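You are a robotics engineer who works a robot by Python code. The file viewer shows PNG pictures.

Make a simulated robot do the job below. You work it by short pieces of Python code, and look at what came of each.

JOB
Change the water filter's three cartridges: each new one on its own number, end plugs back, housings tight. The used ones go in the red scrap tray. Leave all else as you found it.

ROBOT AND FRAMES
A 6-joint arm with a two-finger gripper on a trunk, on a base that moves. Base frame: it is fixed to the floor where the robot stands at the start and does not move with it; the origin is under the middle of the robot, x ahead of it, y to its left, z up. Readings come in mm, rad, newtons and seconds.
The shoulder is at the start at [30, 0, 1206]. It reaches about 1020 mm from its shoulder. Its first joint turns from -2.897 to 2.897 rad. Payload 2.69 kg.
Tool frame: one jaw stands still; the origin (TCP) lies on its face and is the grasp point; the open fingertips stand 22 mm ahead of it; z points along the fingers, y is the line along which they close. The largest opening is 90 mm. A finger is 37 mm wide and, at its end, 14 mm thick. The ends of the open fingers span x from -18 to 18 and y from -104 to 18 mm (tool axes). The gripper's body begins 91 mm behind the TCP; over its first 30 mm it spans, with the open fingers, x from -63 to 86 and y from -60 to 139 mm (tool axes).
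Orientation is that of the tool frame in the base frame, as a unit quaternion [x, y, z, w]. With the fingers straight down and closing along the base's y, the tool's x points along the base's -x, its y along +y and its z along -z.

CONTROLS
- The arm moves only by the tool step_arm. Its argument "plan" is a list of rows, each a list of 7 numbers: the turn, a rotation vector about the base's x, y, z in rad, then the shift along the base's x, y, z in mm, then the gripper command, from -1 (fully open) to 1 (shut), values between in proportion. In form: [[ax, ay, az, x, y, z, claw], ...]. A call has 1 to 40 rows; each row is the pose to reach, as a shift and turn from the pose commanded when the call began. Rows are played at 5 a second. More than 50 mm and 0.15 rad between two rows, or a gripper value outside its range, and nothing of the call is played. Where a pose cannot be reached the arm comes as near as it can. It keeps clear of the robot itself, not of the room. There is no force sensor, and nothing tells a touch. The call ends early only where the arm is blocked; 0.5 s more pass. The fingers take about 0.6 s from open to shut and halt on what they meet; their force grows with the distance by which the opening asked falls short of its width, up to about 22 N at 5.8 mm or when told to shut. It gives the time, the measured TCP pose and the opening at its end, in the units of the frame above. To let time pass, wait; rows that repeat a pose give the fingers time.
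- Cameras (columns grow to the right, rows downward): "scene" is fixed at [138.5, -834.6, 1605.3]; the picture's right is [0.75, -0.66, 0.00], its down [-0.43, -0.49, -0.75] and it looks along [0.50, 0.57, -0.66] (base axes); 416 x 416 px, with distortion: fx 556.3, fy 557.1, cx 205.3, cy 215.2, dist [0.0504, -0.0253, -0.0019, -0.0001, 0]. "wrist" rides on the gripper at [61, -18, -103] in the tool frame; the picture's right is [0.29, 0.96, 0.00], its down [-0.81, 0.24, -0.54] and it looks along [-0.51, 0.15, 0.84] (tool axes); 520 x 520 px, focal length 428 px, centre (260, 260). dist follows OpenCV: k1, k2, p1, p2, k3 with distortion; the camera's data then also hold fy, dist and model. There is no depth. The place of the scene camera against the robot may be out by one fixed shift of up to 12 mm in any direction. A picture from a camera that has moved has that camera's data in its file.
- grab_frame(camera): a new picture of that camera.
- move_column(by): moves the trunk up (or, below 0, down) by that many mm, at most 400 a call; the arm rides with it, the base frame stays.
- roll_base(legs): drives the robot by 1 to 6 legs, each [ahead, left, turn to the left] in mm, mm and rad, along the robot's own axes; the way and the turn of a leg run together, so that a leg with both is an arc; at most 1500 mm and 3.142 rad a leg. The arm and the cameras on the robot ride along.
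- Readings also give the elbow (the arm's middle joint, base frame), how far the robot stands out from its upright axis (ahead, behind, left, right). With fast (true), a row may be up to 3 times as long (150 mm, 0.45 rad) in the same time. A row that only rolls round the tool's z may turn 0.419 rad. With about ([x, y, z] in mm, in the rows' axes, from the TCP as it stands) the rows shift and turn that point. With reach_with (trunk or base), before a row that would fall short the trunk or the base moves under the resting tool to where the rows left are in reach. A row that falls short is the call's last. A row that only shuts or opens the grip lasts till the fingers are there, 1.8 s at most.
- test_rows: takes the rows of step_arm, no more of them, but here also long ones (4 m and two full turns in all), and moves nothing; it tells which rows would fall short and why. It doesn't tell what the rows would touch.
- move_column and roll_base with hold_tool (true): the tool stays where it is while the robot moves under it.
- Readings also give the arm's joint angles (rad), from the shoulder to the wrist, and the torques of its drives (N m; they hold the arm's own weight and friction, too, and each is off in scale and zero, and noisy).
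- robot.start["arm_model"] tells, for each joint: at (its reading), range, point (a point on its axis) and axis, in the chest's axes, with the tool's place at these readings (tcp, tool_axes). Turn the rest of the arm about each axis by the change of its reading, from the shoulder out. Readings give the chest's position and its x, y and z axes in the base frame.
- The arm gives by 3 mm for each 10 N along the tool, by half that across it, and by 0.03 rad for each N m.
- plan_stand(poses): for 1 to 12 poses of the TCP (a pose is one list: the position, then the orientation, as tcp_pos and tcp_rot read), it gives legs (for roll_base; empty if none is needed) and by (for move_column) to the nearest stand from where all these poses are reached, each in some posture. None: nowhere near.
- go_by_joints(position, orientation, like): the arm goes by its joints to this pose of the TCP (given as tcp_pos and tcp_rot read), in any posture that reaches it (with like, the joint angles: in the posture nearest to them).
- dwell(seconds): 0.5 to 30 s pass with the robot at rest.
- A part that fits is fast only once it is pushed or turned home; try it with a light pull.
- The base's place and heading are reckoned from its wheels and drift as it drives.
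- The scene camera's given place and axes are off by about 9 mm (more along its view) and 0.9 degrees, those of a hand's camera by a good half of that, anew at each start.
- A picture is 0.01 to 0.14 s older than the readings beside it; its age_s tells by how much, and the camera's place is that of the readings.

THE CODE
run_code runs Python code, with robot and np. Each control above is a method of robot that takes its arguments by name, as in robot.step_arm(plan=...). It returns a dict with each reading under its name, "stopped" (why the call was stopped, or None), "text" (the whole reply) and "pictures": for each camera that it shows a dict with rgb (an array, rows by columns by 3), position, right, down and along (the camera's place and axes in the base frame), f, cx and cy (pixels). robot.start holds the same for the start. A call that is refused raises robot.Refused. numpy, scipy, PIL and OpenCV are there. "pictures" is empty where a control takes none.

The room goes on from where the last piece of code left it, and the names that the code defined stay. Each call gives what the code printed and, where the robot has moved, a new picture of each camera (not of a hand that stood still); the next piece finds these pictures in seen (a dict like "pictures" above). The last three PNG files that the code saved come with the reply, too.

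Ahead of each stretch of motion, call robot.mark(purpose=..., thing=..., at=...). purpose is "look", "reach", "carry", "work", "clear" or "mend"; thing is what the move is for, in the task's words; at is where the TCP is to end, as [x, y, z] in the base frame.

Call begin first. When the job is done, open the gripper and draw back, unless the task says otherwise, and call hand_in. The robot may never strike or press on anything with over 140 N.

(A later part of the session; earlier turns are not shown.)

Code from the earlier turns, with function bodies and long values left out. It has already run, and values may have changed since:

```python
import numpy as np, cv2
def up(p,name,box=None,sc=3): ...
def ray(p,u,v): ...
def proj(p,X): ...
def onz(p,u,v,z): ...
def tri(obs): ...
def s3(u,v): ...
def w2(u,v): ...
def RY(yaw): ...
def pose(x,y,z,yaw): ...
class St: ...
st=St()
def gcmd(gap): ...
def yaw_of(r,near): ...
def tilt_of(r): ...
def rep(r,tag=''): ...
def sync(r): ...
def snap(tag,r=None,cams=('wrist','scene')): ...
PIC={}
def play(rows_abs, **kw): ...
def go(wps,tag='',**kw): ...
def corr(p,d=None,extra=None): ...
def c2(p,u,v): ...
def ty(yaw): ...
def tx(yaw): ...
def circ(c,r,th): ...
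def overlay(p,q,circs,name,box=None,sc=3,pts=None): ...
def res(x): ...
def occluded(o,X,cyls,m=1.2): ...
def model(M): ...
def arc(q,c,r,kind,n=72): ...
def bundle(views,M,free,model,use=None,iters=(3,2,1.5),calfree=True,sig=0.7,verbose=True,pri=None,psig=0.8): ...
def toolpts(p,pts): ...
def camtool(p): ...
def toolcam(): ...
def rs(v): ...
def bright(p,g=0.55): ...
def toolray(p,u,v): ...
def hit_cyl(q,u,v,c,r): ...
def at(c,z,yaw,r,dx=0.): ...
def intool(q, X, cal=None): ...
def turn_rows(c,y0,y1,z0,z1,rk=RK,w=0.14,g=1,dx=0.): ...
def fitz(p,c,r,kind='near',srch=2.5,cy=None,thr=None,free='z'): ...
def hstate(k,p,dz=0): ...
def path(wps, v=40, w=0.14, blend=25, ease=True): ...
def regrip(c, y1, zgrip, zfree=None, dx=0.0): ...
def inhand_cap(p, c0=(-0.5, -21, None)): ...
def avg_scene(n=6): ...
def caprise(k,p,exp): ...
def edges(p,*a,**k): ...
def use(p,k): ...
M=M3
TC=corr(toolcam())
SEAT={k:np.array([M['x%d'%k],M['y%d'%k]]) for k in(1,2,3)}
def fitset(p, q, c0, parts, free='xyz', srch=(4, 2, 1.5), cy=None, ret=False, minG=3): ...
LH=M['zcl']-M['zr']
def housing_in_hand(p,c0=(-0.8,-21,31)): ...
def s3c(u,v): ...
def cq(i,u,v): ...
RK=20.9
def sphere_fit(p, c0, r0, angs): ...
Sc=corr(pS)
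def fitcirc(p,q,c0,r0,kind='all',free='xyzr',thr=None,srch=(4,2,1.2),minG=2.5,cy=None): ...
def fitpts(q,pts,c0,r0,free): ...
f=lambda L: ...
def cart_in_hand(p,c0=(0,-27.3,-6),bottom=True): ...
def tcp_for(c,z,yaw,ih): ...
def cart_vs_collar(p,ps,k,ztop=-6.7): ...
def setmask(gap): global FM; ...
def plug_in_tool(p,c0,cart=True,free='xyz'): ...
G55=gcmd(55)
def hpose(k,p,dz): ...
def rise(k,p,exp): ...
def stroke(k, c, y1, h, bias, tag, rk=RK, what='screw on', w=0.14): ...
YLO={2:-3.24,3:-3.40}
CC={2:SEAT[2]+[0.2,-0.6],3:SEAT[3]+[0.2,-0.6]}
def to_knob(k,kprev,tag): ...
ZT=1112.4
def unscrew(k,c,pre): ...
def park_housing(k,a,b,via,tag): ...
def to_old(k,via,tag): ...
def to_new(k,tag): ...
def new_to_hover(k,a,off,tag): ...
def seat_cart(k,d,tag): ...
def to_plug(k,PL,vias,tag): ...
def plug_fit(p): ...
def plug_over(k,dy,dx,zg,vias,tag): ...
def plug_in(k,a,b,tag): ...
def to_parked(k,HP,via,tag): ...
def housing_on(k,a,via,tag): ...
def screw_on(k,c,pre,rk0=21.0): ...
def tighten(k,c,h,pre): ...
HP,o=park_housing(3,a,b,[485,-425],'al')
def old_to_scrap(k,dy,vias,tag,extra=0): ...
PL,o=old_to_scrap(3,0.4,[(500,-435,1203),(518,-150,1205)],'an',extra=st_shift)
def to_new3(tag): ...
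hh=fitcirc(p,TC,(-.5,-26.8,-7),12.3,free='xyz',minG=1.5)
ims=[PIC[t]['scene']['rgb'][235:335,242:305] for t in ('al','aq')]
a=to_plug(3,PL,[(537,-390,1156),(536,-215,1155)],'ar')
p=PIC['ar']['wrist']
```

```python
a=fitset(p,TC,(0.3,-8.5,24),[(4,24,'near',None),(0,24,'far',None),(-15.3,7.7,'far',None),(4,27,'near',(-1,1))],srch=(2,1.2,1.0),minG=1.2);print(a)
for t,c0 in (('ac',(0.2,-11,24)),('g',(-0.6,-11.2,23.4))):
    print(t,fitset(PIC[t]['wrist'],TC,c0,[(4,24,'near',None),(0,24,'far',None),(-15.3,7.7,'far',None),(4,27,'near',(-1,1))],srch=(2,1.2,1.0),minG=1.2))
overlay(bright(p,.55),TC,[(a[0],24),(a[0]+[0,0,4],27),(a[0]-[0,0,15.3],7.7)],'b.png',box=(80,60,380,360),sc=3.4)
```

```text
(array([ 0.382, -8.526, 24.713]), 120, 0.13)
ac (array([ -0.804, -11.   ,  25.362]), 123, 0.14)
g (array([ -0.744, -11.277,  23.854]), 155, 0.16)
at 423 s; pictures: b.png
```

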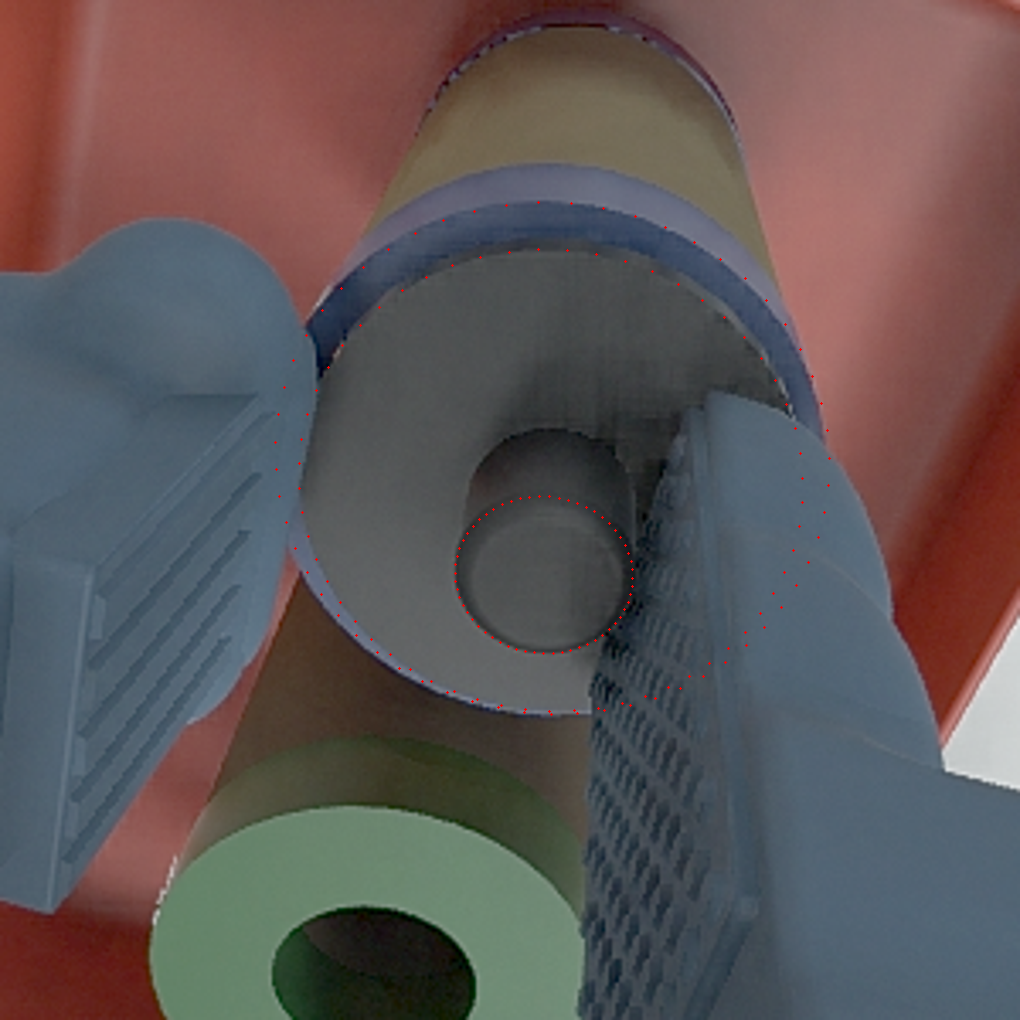

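```python
a,b=plug_over(3,0.4,0.5,1045.2,[(545,-190,1172)],'as')
```

```text
pinch t 424.9 tcp [539.0, -61.7, 1047.8] d [2.4 0.1 2.6] yaw 1.409 (d 0.003) tilt [-0.003  0.   ] gap 13.9 q7 -1.115 tq [0.88, -17.48, -1.96, -4.68, 0.27, -0.13, 0.22] stop None
(array([-0.149, -7.896, 22.6  ]), 64, 0.22)
cartridge (array([ 567.412, -478.416, 1058.6  ]), 178, 0.1) [ 567.841 -478.425]
hover t 429.9 tcp [560.8, -477.3, 1111.8] d [ 1.  -0.  -0.2] yaw 1.411 (d 0.004) tilt [-0.003  0.   ] gap 13.9 q7 -1.861 tq [1.72, -19.82, -1.96, -6.91, 0.34, 0.04, 0.1] stop None
(array([-0.142, -7.861, 22.6  ]), 61, 0.23)
(array([ 0.148, -6.421, 53.7  , 27.   ]), 40, 0.07)
at 430 s; pictures: scene, wrist, a.png, b.png
```

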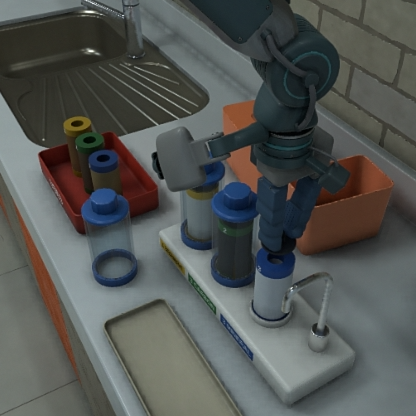

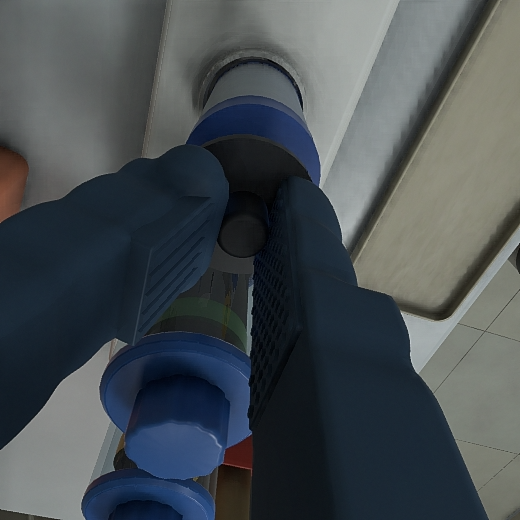

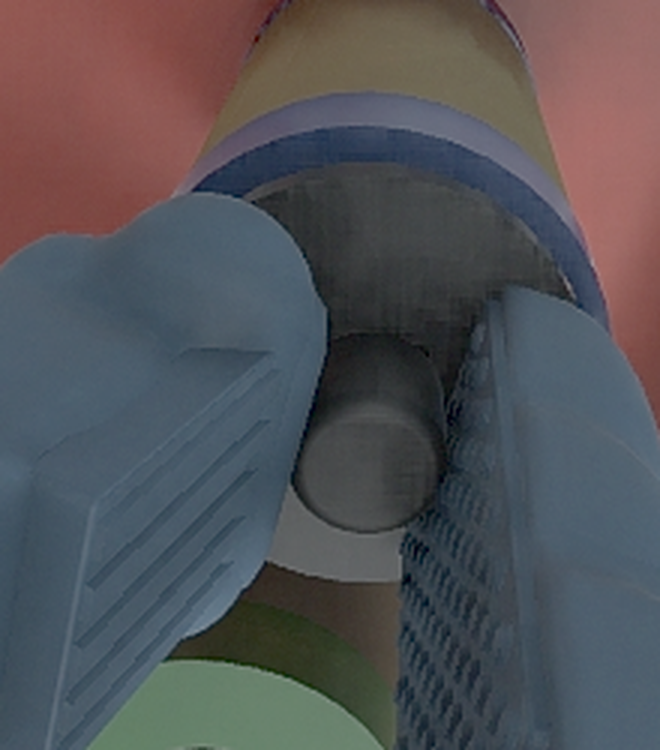

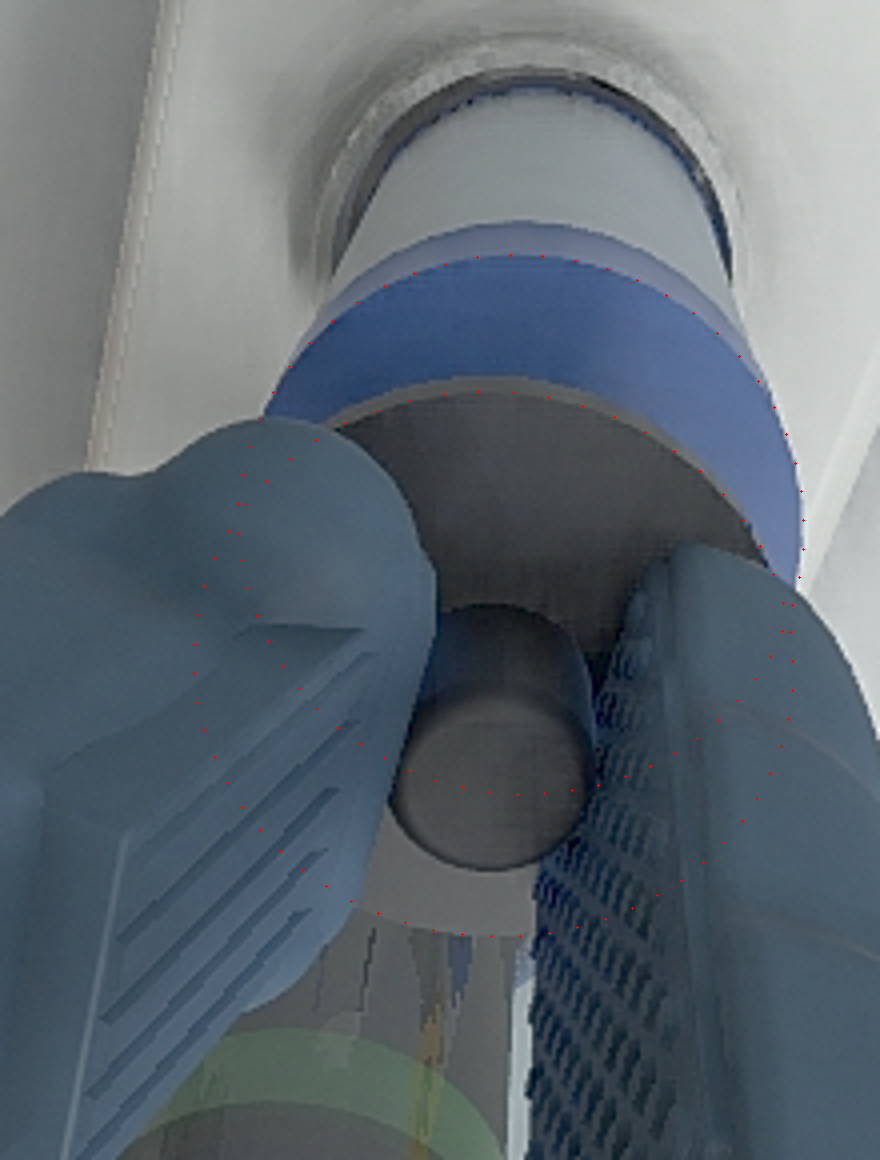

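```python
a,b,r=plug_in(3,a,np.array([a[0]+0.3,a[1]+2.3]),'at')
up(bright(PIC['at']['scene'],.6),'c.png',box=(235,200,315,300),sc=10)
```

```text
insert t 431.3 tcp [559.5, -476.4, 1085.0] d [1.3 0.8 1.5] yaw 1.411 (d 0.004) tilt [-0.003  0.   ] gap 13.9 q7 -1.861 tq [1.07, -17.66, -2.2, -6.75, 0.18, 0.11, 0.19] stop None
(array([-0.167, -7.873, 22.6  ]), 61, 0.2)
(array([-0.397, -7.869, 26.6  , 27.   ]), 32, 0.09)
at 431 s; pictures: scene, wrist, b.png, c.png
```

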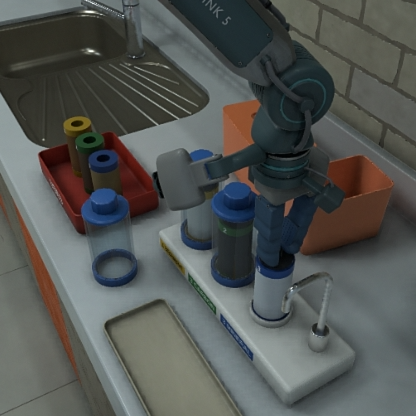

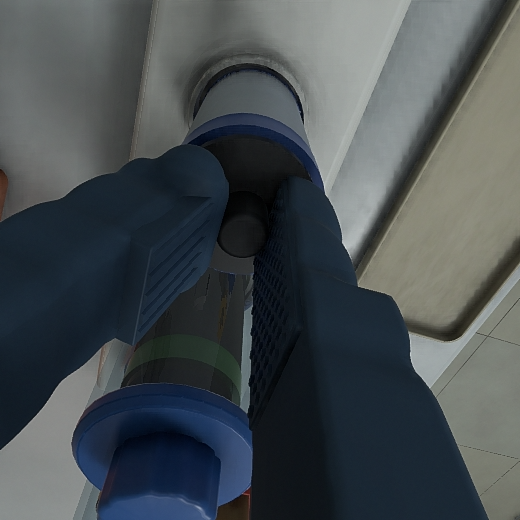

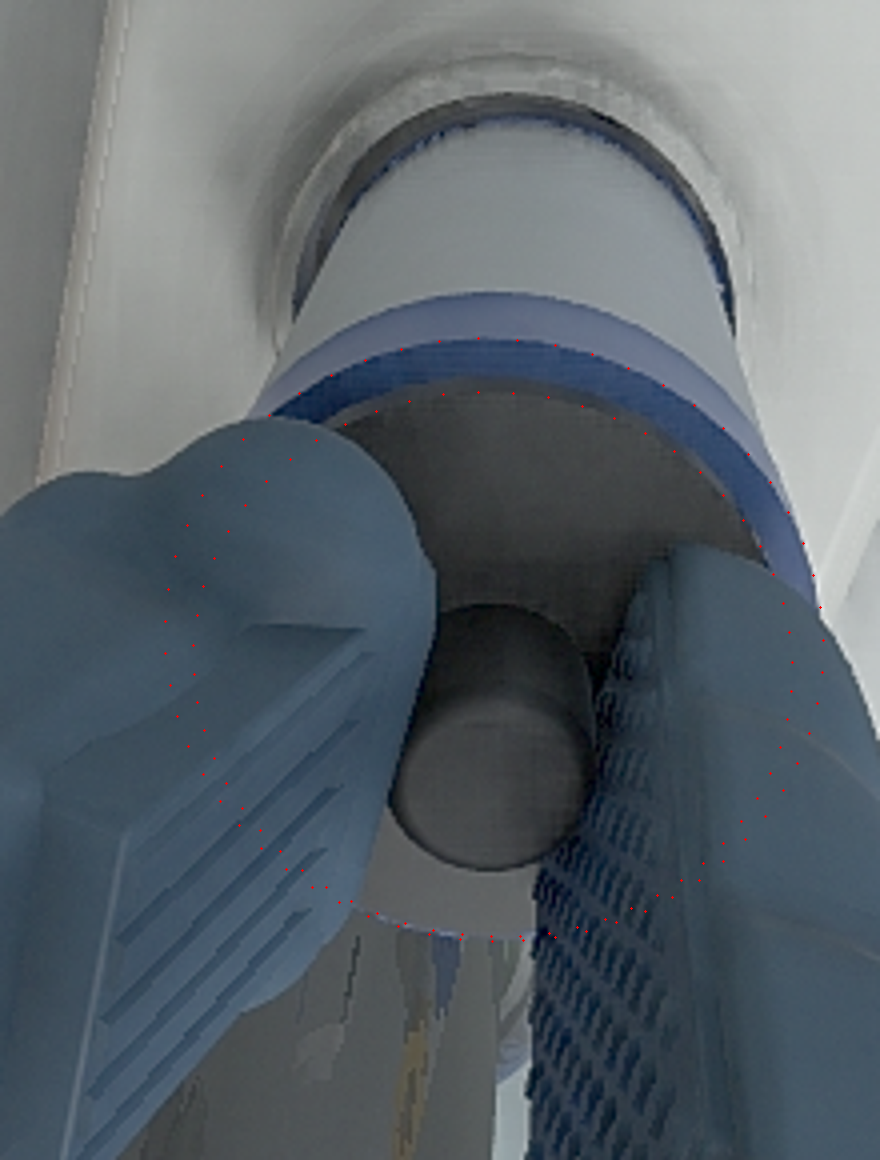

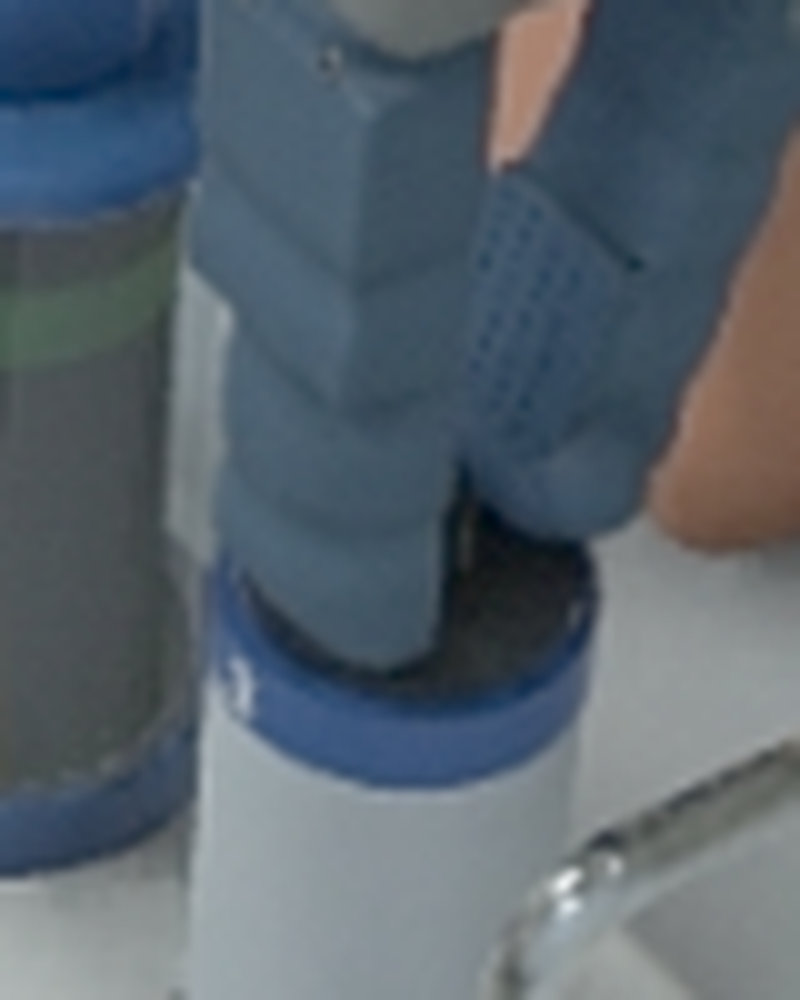

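```python
ph=fitset(PIC['at']['scene'],Sc,[457.5,-213.5,900.5],[(0,M['rr'],'near',None),(LH,M['rcap'],'near',None)],free='xy',srch=(2,1));print(ph,HP)
HP=0.5*(HP+ph[0][:2])+[-0.8,0.3]
a,b,o=to_parked(3,HP,[485,-420],'au')
ims=[PIC[t]['scene']['rgb'][235:335,242:305] for t in ('al','au')]
up(bright(dict(rgb=np.hstack(ims)),.7),'a.png',sc=9)
```

```text
(array([ 456.165, -214.112,  900.5  ]), 79, 0.11) [ 457.435 -213.799]
housing t 436.3 tcp [442.4, -230.9, 1072.4] d [1.2 0.2 0.9] yaw 2.437 (d -0.003) tilt [-0.005  0.004] gap 54.6 q7 -2.475 tq [1.25, -14.08, -1.64, -4.39, 0.18, 0.18, 0.04] stop None
(array([ -0.984, -23.781,  33.937]), 80, 0.63) (array([ -0.601, -23.259, 171.943]), 28, 0.15)
at 436 s; pictures: scene, wrist, b.png, a.png
```

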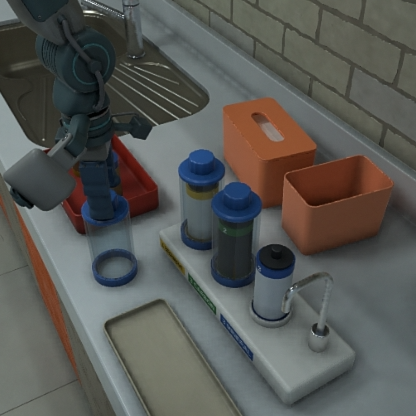

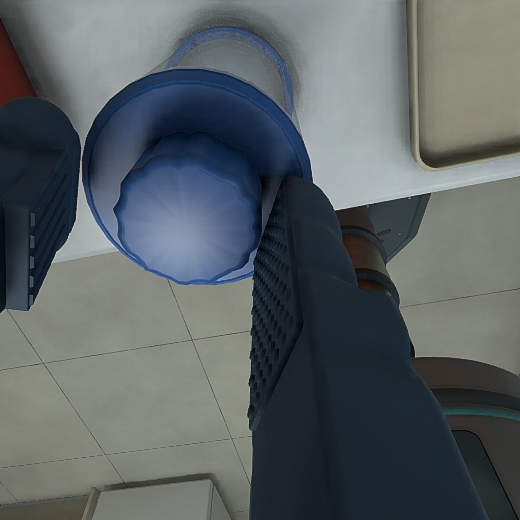

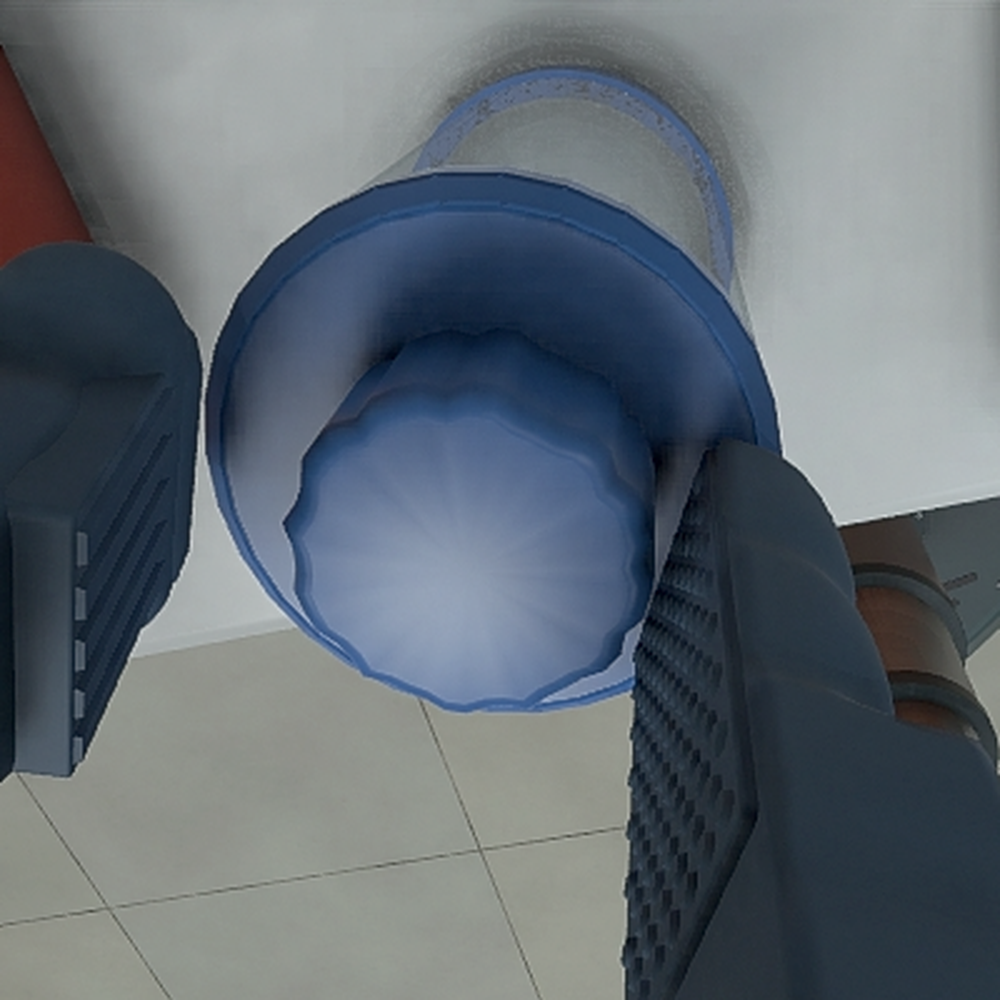

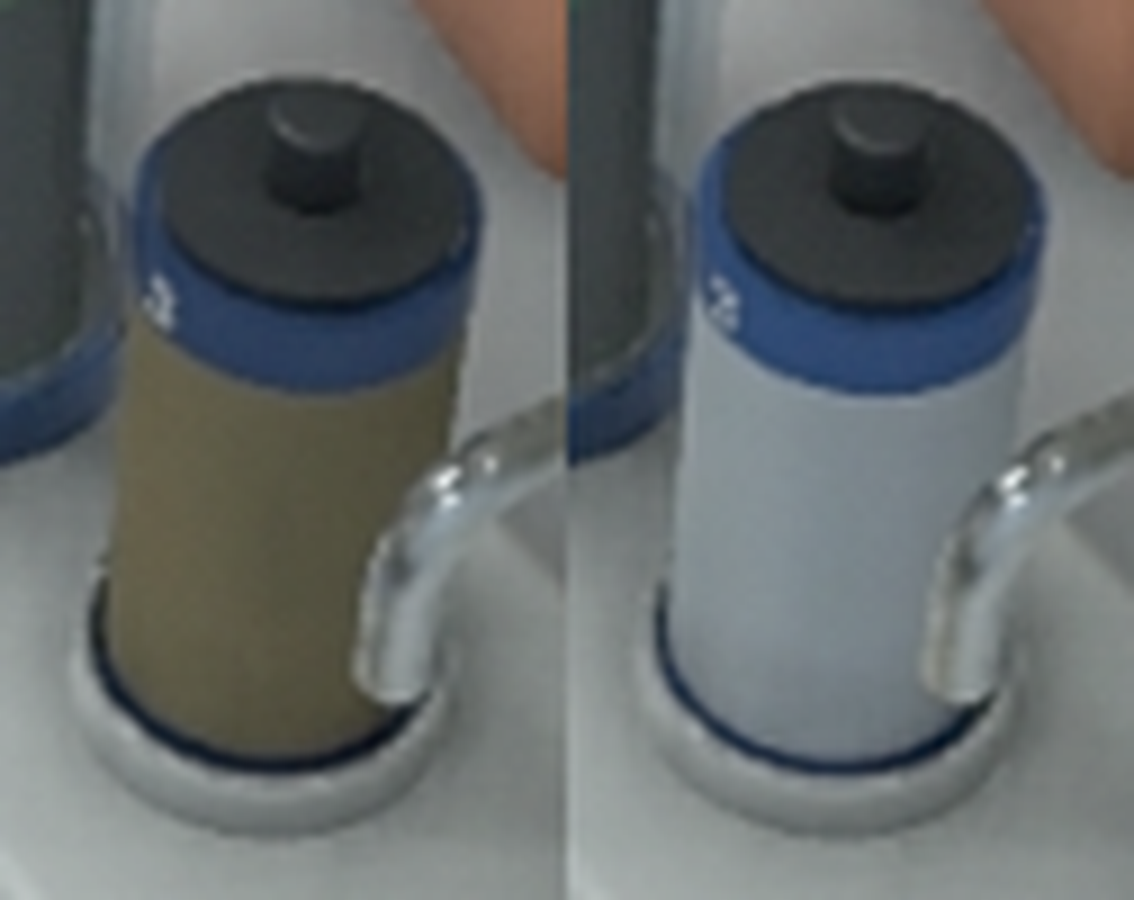

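```python
CC[3]=np.array([567.2,-478.3])
a,b,o=housing_on(3,a,[490,-400],'av')
up(bright(o['scene'],.7),'c.png',box=(215,180,345,345),sc=6)
```

```text
grip t 437.3 tcp [443.3, -228.0, 1068.6] d [ 0.5  0.7 -0.2] yaw 2.446 (d 0.006) tilt [ 0. -0.] gap 40.3 q7 -2.466 tq [0.48, -14.54, -1.86, -4.65, 0.06, 0.08, 0.16] stop None
(array([ -1.05 , -21.507,  31.344]), 59, 0.5) (array([ -0.718, -20.757, 169.35 ]), 27, 0.17)
over t 441.5 tcp [553.1, -498.3, 1261.0] d [-0.8 -3.3 -1. ] yaw 2.444 (d 0.004) tilt [-0.003 -0.003] gap 40.3 q7 -2.929 tq [0.75, -19.22, -1.17, -9.38, 0.07, -0.05, 0.2] stop None
(array([ -0.839, -21.269,  30.727]), 59, 0.53) (array([ -0.656, -21.084, 168.734]), 20, 0.18)
plug (array([  1.698, -22.946, 199.4  ]), 40, 0.13)
ring - seat [ 0.639 -3.985] (51, 0.11)
on t 443.8 tcp [554.6, -496.5, 1122.3] d [ 0.7 -1.5  0.1] yaw 2.446 (d 0.006) tilt [-0.003 -0.001] gap 40.3 q7 -2.927 tq [1.48, -21.07, -1.74, -8.26, 0.25, -0.08, 0.04] stop None
(array([ -0.778, -21.195,  30.982]), 64, 0.72) (array([ -2.6  , -21.779, 168.988]), 28, 0.27)
cap side 2.8 away 0.6 (29 0.12) | ring side 1.6 away -0.3 (28 0.18)
at 444 s; pictures: scene, wrist, c.png
```

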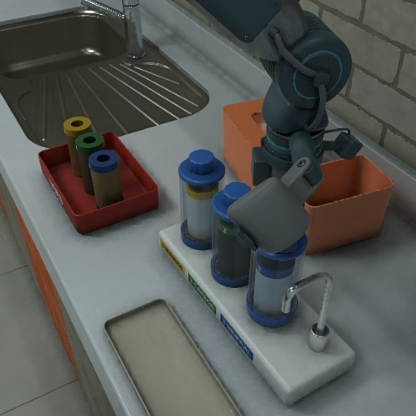

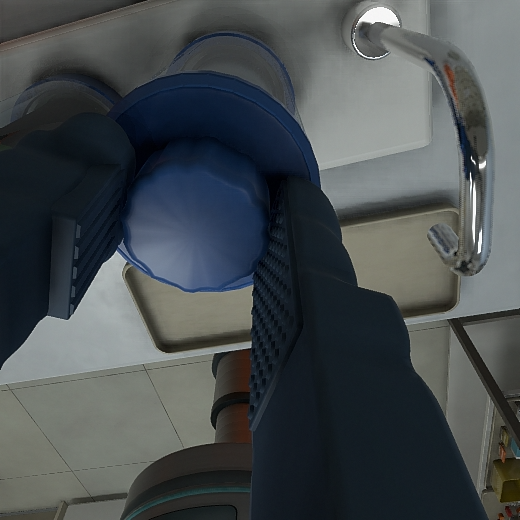

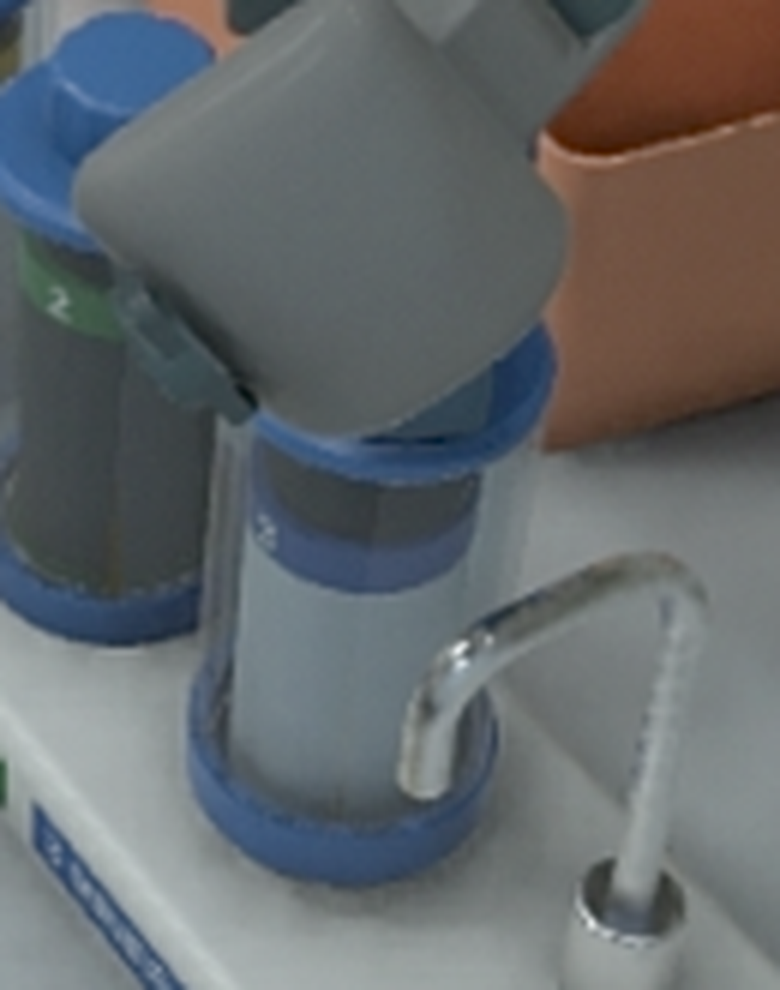

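```python
c=CC[3]+[-0.6,1.1];y0=st.yaw
p=at(c,st.pos[2]-1.5,y0,21.1,dx=-0.8)
rows=[(p,y0,1)]+turn_rows(c,y0,y0-2.0,p[2]-0.3,p[2]-0.5-2*0.4775,rk=21.1,dx=-0.8,w=0.147)
robot.mark(purpose='work',thing='housing 3: screw on',at=list(rows[-1][0]))
r=play(rows);rep(r,'screw');o=snap('aw',r)
print(housing_in_hand(o['wrist']));print(hpose(3,o['scene'],8.05-0.5),rise(3,o['scene'],8.05));print('ref',hpose(3,PIC['ak3']['scene'],7.03-.5))
up(bright(o['scene'],.7),'c.png',box=(215,180,345,345),sc=6)
```

```text
screw t 447.5 tcp [558.5, -459.8, 1120.9] d [ 1.6 -1.3  1.7] yaw 0.441 (d 0.001) tilt [-0.     0.002] gap 40.3 q7 -0.873 tq [-0.29, -18.69, -1.95, -4.84, 0.71, 0.88, 0.04] stop None
((array([ -0.542, -20.665,  30.702]), 57, 0.77), (array([ -1.556, -21.549, 168.708]), 28, 0.23))
cap side 0.5 away -0.1 (34 0.13) | ring side 0.8 away -0.3 (28 0.07) (np.float64(8.08), 27, 0.19)
ref cap side 0.9 away -0.2 (33 0.11) | ring side 0.7 away -0.1 (28 0.05)
at 447 s; pictures: scene, wrist, c.png
```

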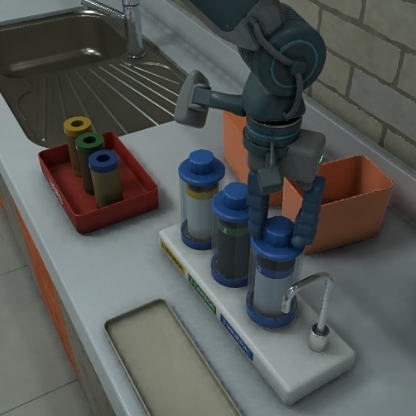

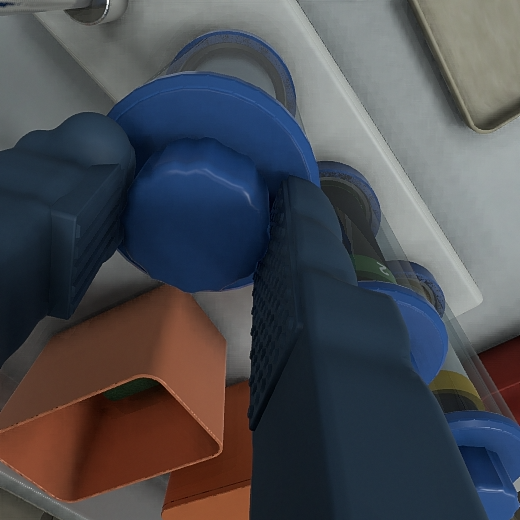

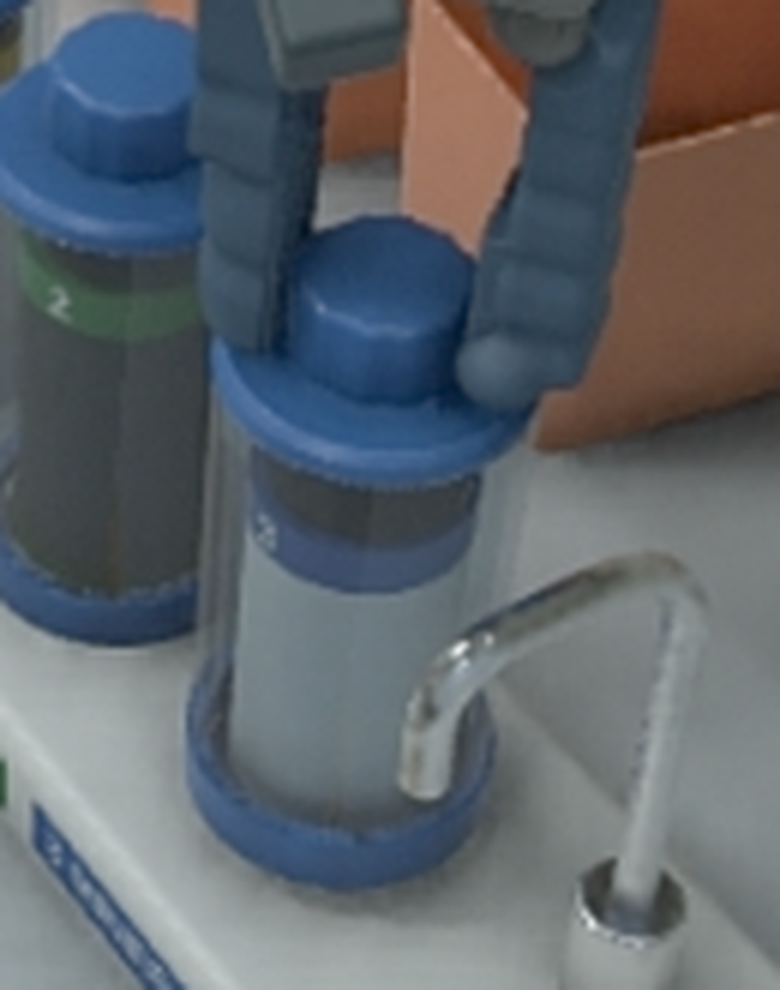

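```python
k=3;c=np.array([567.4,-478.2]);h=9-2*0.4775
h,m,r=stroke(k,c,YLO[k],h,-0.7,'ax1',w=0.147);assert abs(h-m)<0.7
for i in range(2):
    y1=YLO[k]+4.6
    robot.mark(purpose='work',thing='housing 3: take a new grip to screw further',at=list(at(c,ZT+h,y1,RK)))
    r=regrip(c,y1,ZT+h-0.1);assert 39<r['finger_gap']<42
    h,m,r=stroke(k,c,YLO[k],h,-0.5,'ax%d'%(i+2),w=0.147);assert abs(h-m)<0.7
tighten(3,c,h,'ay')
```

```text
ax1 t 453.3 tcp [562.3, -497.8, 1118.6] d [0.2 0.6 0.7] yaw -3.398 (d 0.002) tilt [-0.    -0.002] gap 40.3 q7 2.918 tq [1.99, -20.9, -2.18, -8.67, -0.03, -0.39, 0.13] stop None
   expected 6.21 seen (np.float64(6.19), 27, 0.12)
regrip t 459.9 tcp [548.2, -469.5, 1118.8] d [0.3 1.1 0.3] yaw 1.199 (d -0.001) tilt [-0.003  0.008] gap 40.1 q7 -1.656 tq [0.24, -18.91, -1.89, -6.48, 0.12, 0.15, 0.16] stop None
ax2 t 466.8 tcp [562.3, -497.3, 1117.5] d [0.2 1.1 1.6] yaw -3.394 (d 0.006) tilt [-0.004  0.001] gap 40.1 q7 2.916 tq [0.61, -19.76, -1.41, -8.23, 0.22, -0.52, 0.15] stop None
   expected 4.01 seen (np.float64(4.17), 26, 0.1)
regrip t 473.1 tcp [549.3, -471.0, 1117.2] d [ 1.4 -0.4  0.9] yaw 1.198 (d -0.002) tilt [-0.004  0.007] gap 40.3 q7 -1.656 tq [1.62, -19.75, -1.74, -9.0, 0.06, -0.33, 0.19] stop None
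ax3 t 480.1 tcp [561.9, -497.7, 1114.9] d [-0.2  0.7  1.2] yaw -3.400 (d -0.000) tilt [-0.003 -0.004] gap 40.3 q7 2.923 tq [-0.23, -19.42, -1.05, -7.42, 0.69, -0.45, 0.3] stop None
   expected 1.82 seen (np.float64(1.81), 27, 0.2)
regrip t 486.5 tcp [550.0, -467.9, 1116.0] d [0.8 0.  1.9] yaw 1.054 (d -0.004) tilt [0.001 0.005] gap 40.4 q7 -1.508 tq [0.65, -18.65, -1.93, -6.37, 0.24, 0.22, 0.19] stop None
ay1 t 492.4 tcp [573.9, -496.6, 1113.8] d [-0.5  1.3  1.8] yaw -2.782 (d 0.018) tilt [0.006 0.001] gap 40.4 q7 2.307 tq [0.21, -18.17, -1.27, -7.21, 0.66, -0.08, 0.5] stop None
   expected -0.02 seen (np.float64(0.04), 27, 0.24)
home t 493.2 tcp [570.6, -498.3, 1112.8] d [0.3 0.6 0.8] yaw -2.987 (d 0.013) tilt [ 0.    -0.004] gap 40.4 q7 2.513 tq [1.64, -19.77, -1.88, -7.19, 0.08, 0.05, 0.52] stop None
(np.float64(-0.05), 27, 0.26)
at 493 s; pictures: scene, wrist, a.png
```

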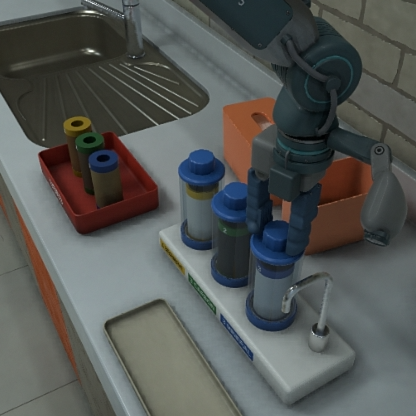

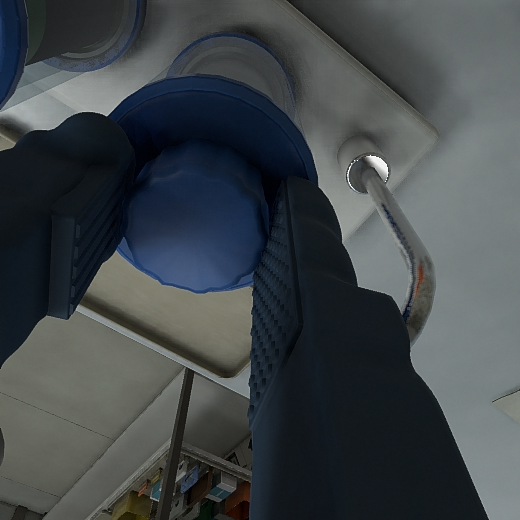

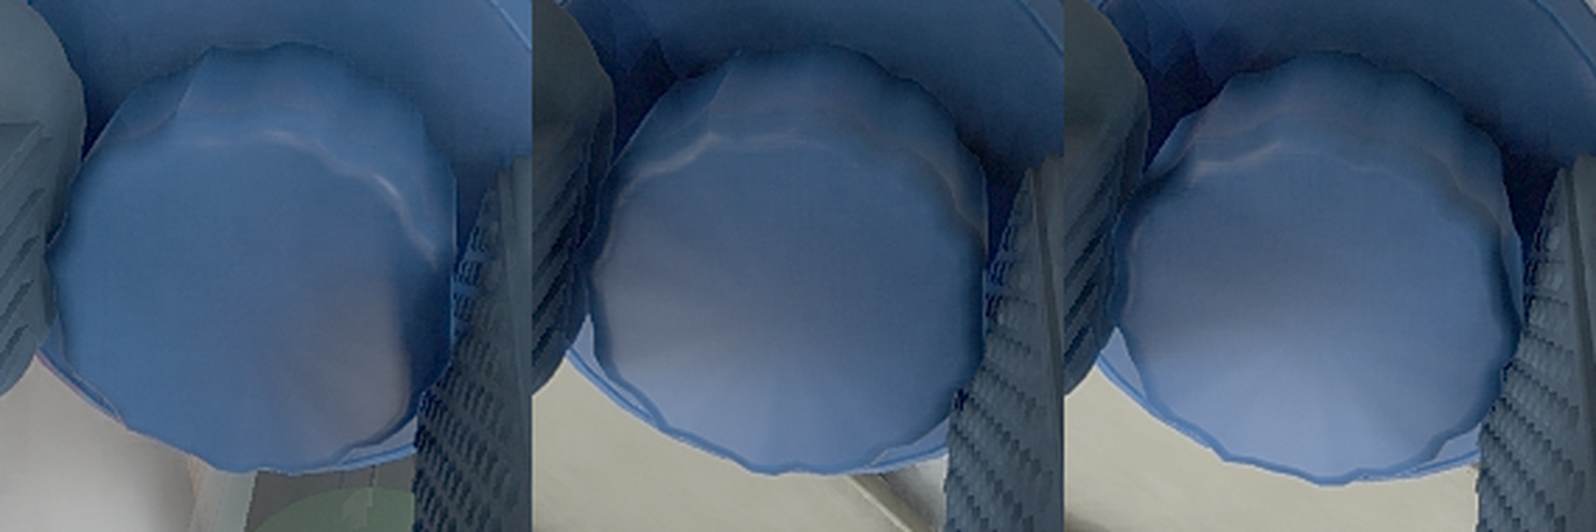

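```python
y=st.yaw;p0=st.pos.copy();pe=np.array([440,-400,1260.])
robot.mark(purpose='clear',thing='housing 3',at=list(pe))
play([(p0+[0,0,0.5],y,G55),(p0+ty(y)*3+[0,0,3],y,G55)])
r=go([(p0+ty(y)*4+[0,0,70],y,G55),(pe,y+0.5,-1)],'back',v=36,blend=[28])
o=snap('end',r)
print([rise(k,o['scene'],0.1) for k in(1,2,3)])
print([round(fitcirc(o['scene'],Sc,(*SEAT[k],M['zr']+.2),M['rr'],'near',free='z',thr=(-1.2,0.1),srch=(1.5,1))[0][2]-M['zr'],2) for k in(1,2,3)])
up(dict(rgb=np.hstack([PIC['0']['scene']['rgb'],o['scene']['rgb']])),'a.png',sc=2)
up(bright(dict(rgb=np.hstack([PIC['0']['scene']['rgb'][140:345,150:320],o['scene']['rgb'][140:345,150:320]])),.75),'b.png',sc=4.5)
```

```text
back t 496.5 tcp [441.2, -399.7, 1261.9] d [1.2 0.3 1.9] yaw -2.499 (d 0.001) tilt [0.002 0.001] gap 90.1 q7 2.084 tq [1.05, -12.2, -1.61, -7.53, 0.31, 0.08, 0.15] stop None
[(np.float64(0.18), 25, 0.1), (np.float64(0.57), 24, 0.18), (np.float64(-0.0), 27, 0.26)]
[np.float64(0.58), np.float64(0.44), np.float64(0.51)]
at 496 s; pictures: scene, wrist, a.png, b.png
```

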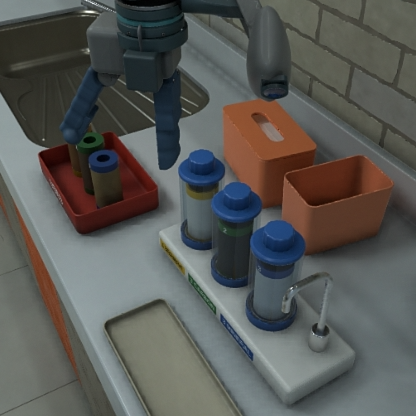

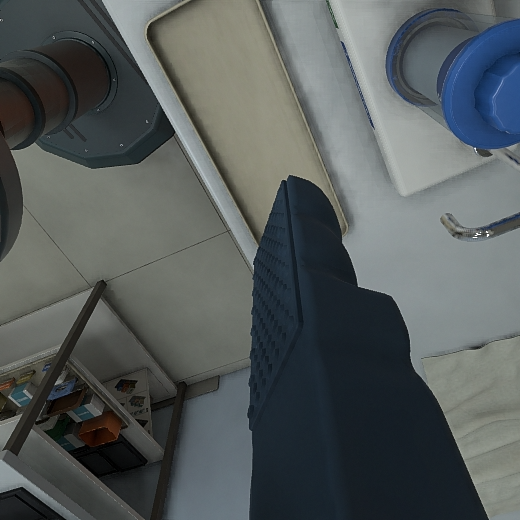

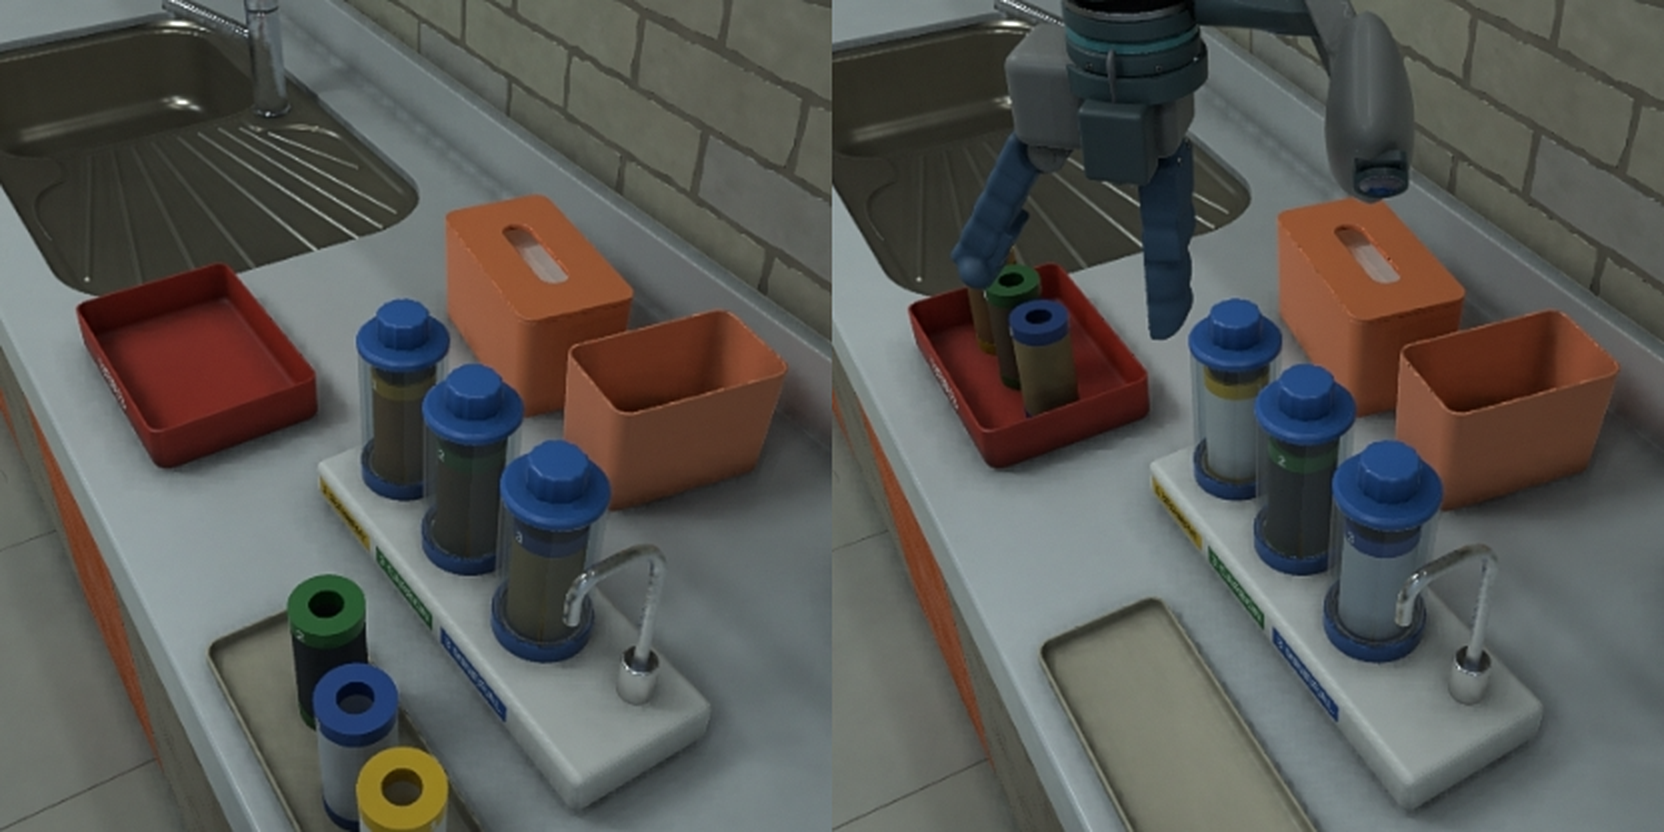

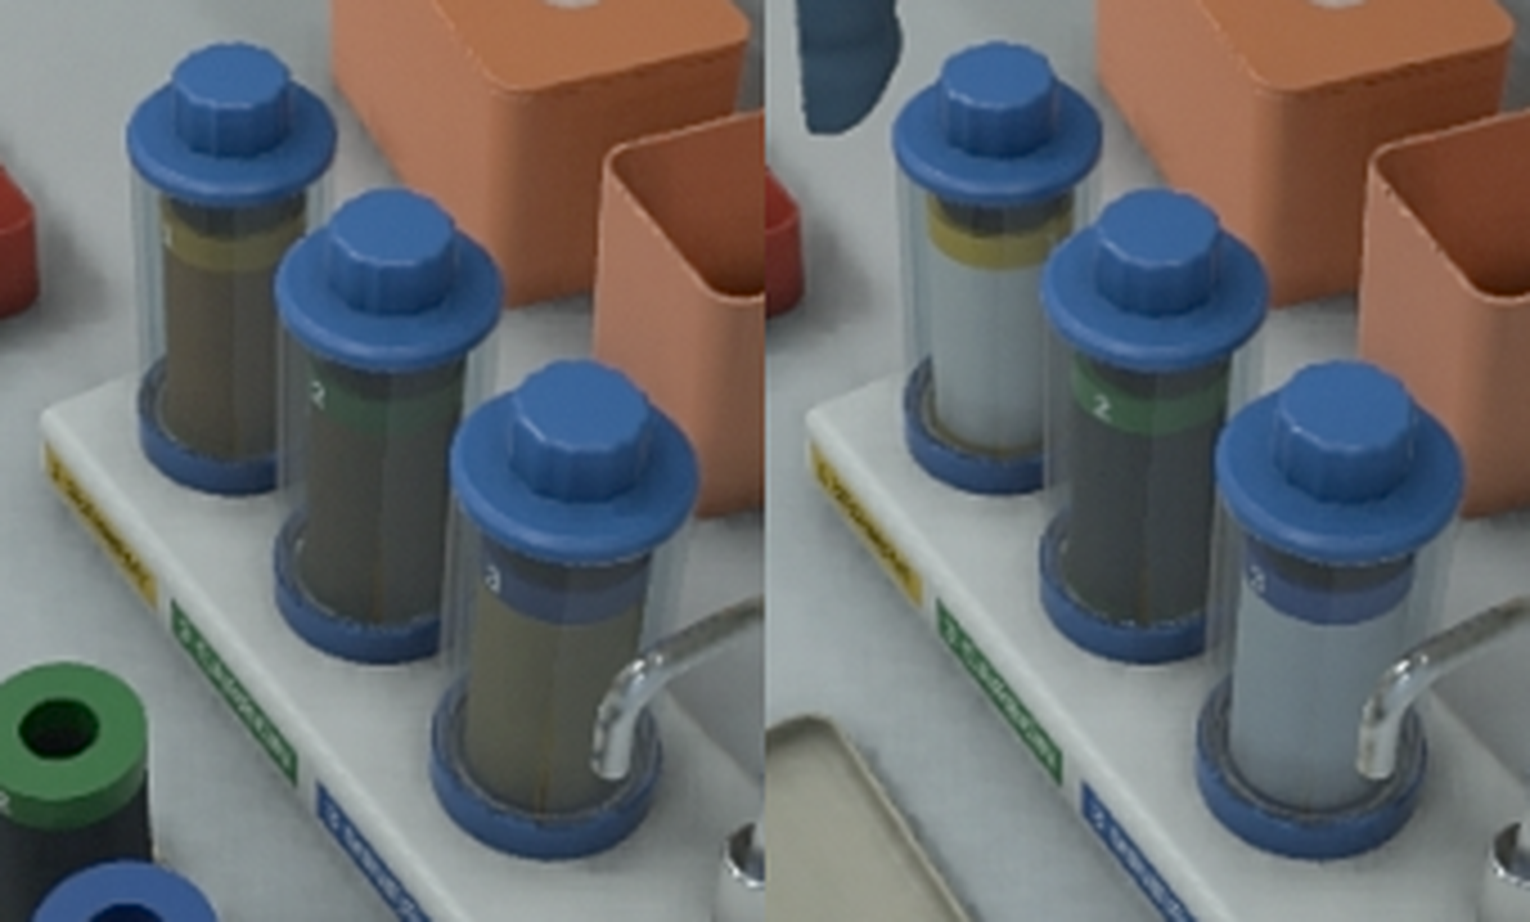

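```python
pe_=avg_scene(6)
for nm,p in (('start',PIC['0']['scene']),('start',PIC['A']['scene']),('end',PIC['end']['scene']),('end avg',pe_)):
    print(nm,[round(fitcirc(p,Sc,(*SEAT[k],M['zk']),M['rk'],'far',free='z',thr=(2.2,-2.2),srch=(1.5,1))[0][2]-M['zk'],2) for k in(1,2,3)])
```

```text
start [np.float64(-0.24), np.float64(-0.06), np.float64(-0.04)]
start [np.float64(-0.24), np.float64(-0.07), np.float64(-0.05)]
end [np.float64(-0.01), np.float64(0.05), np.float64(0.12)]
end avg [np.float64(-0.0), np.float64(0.06), np.float64(0.13)]
at 496 s; pictures: none, as the robot has not moved
```

Request:
hand_in()

```text
Handed in.
```

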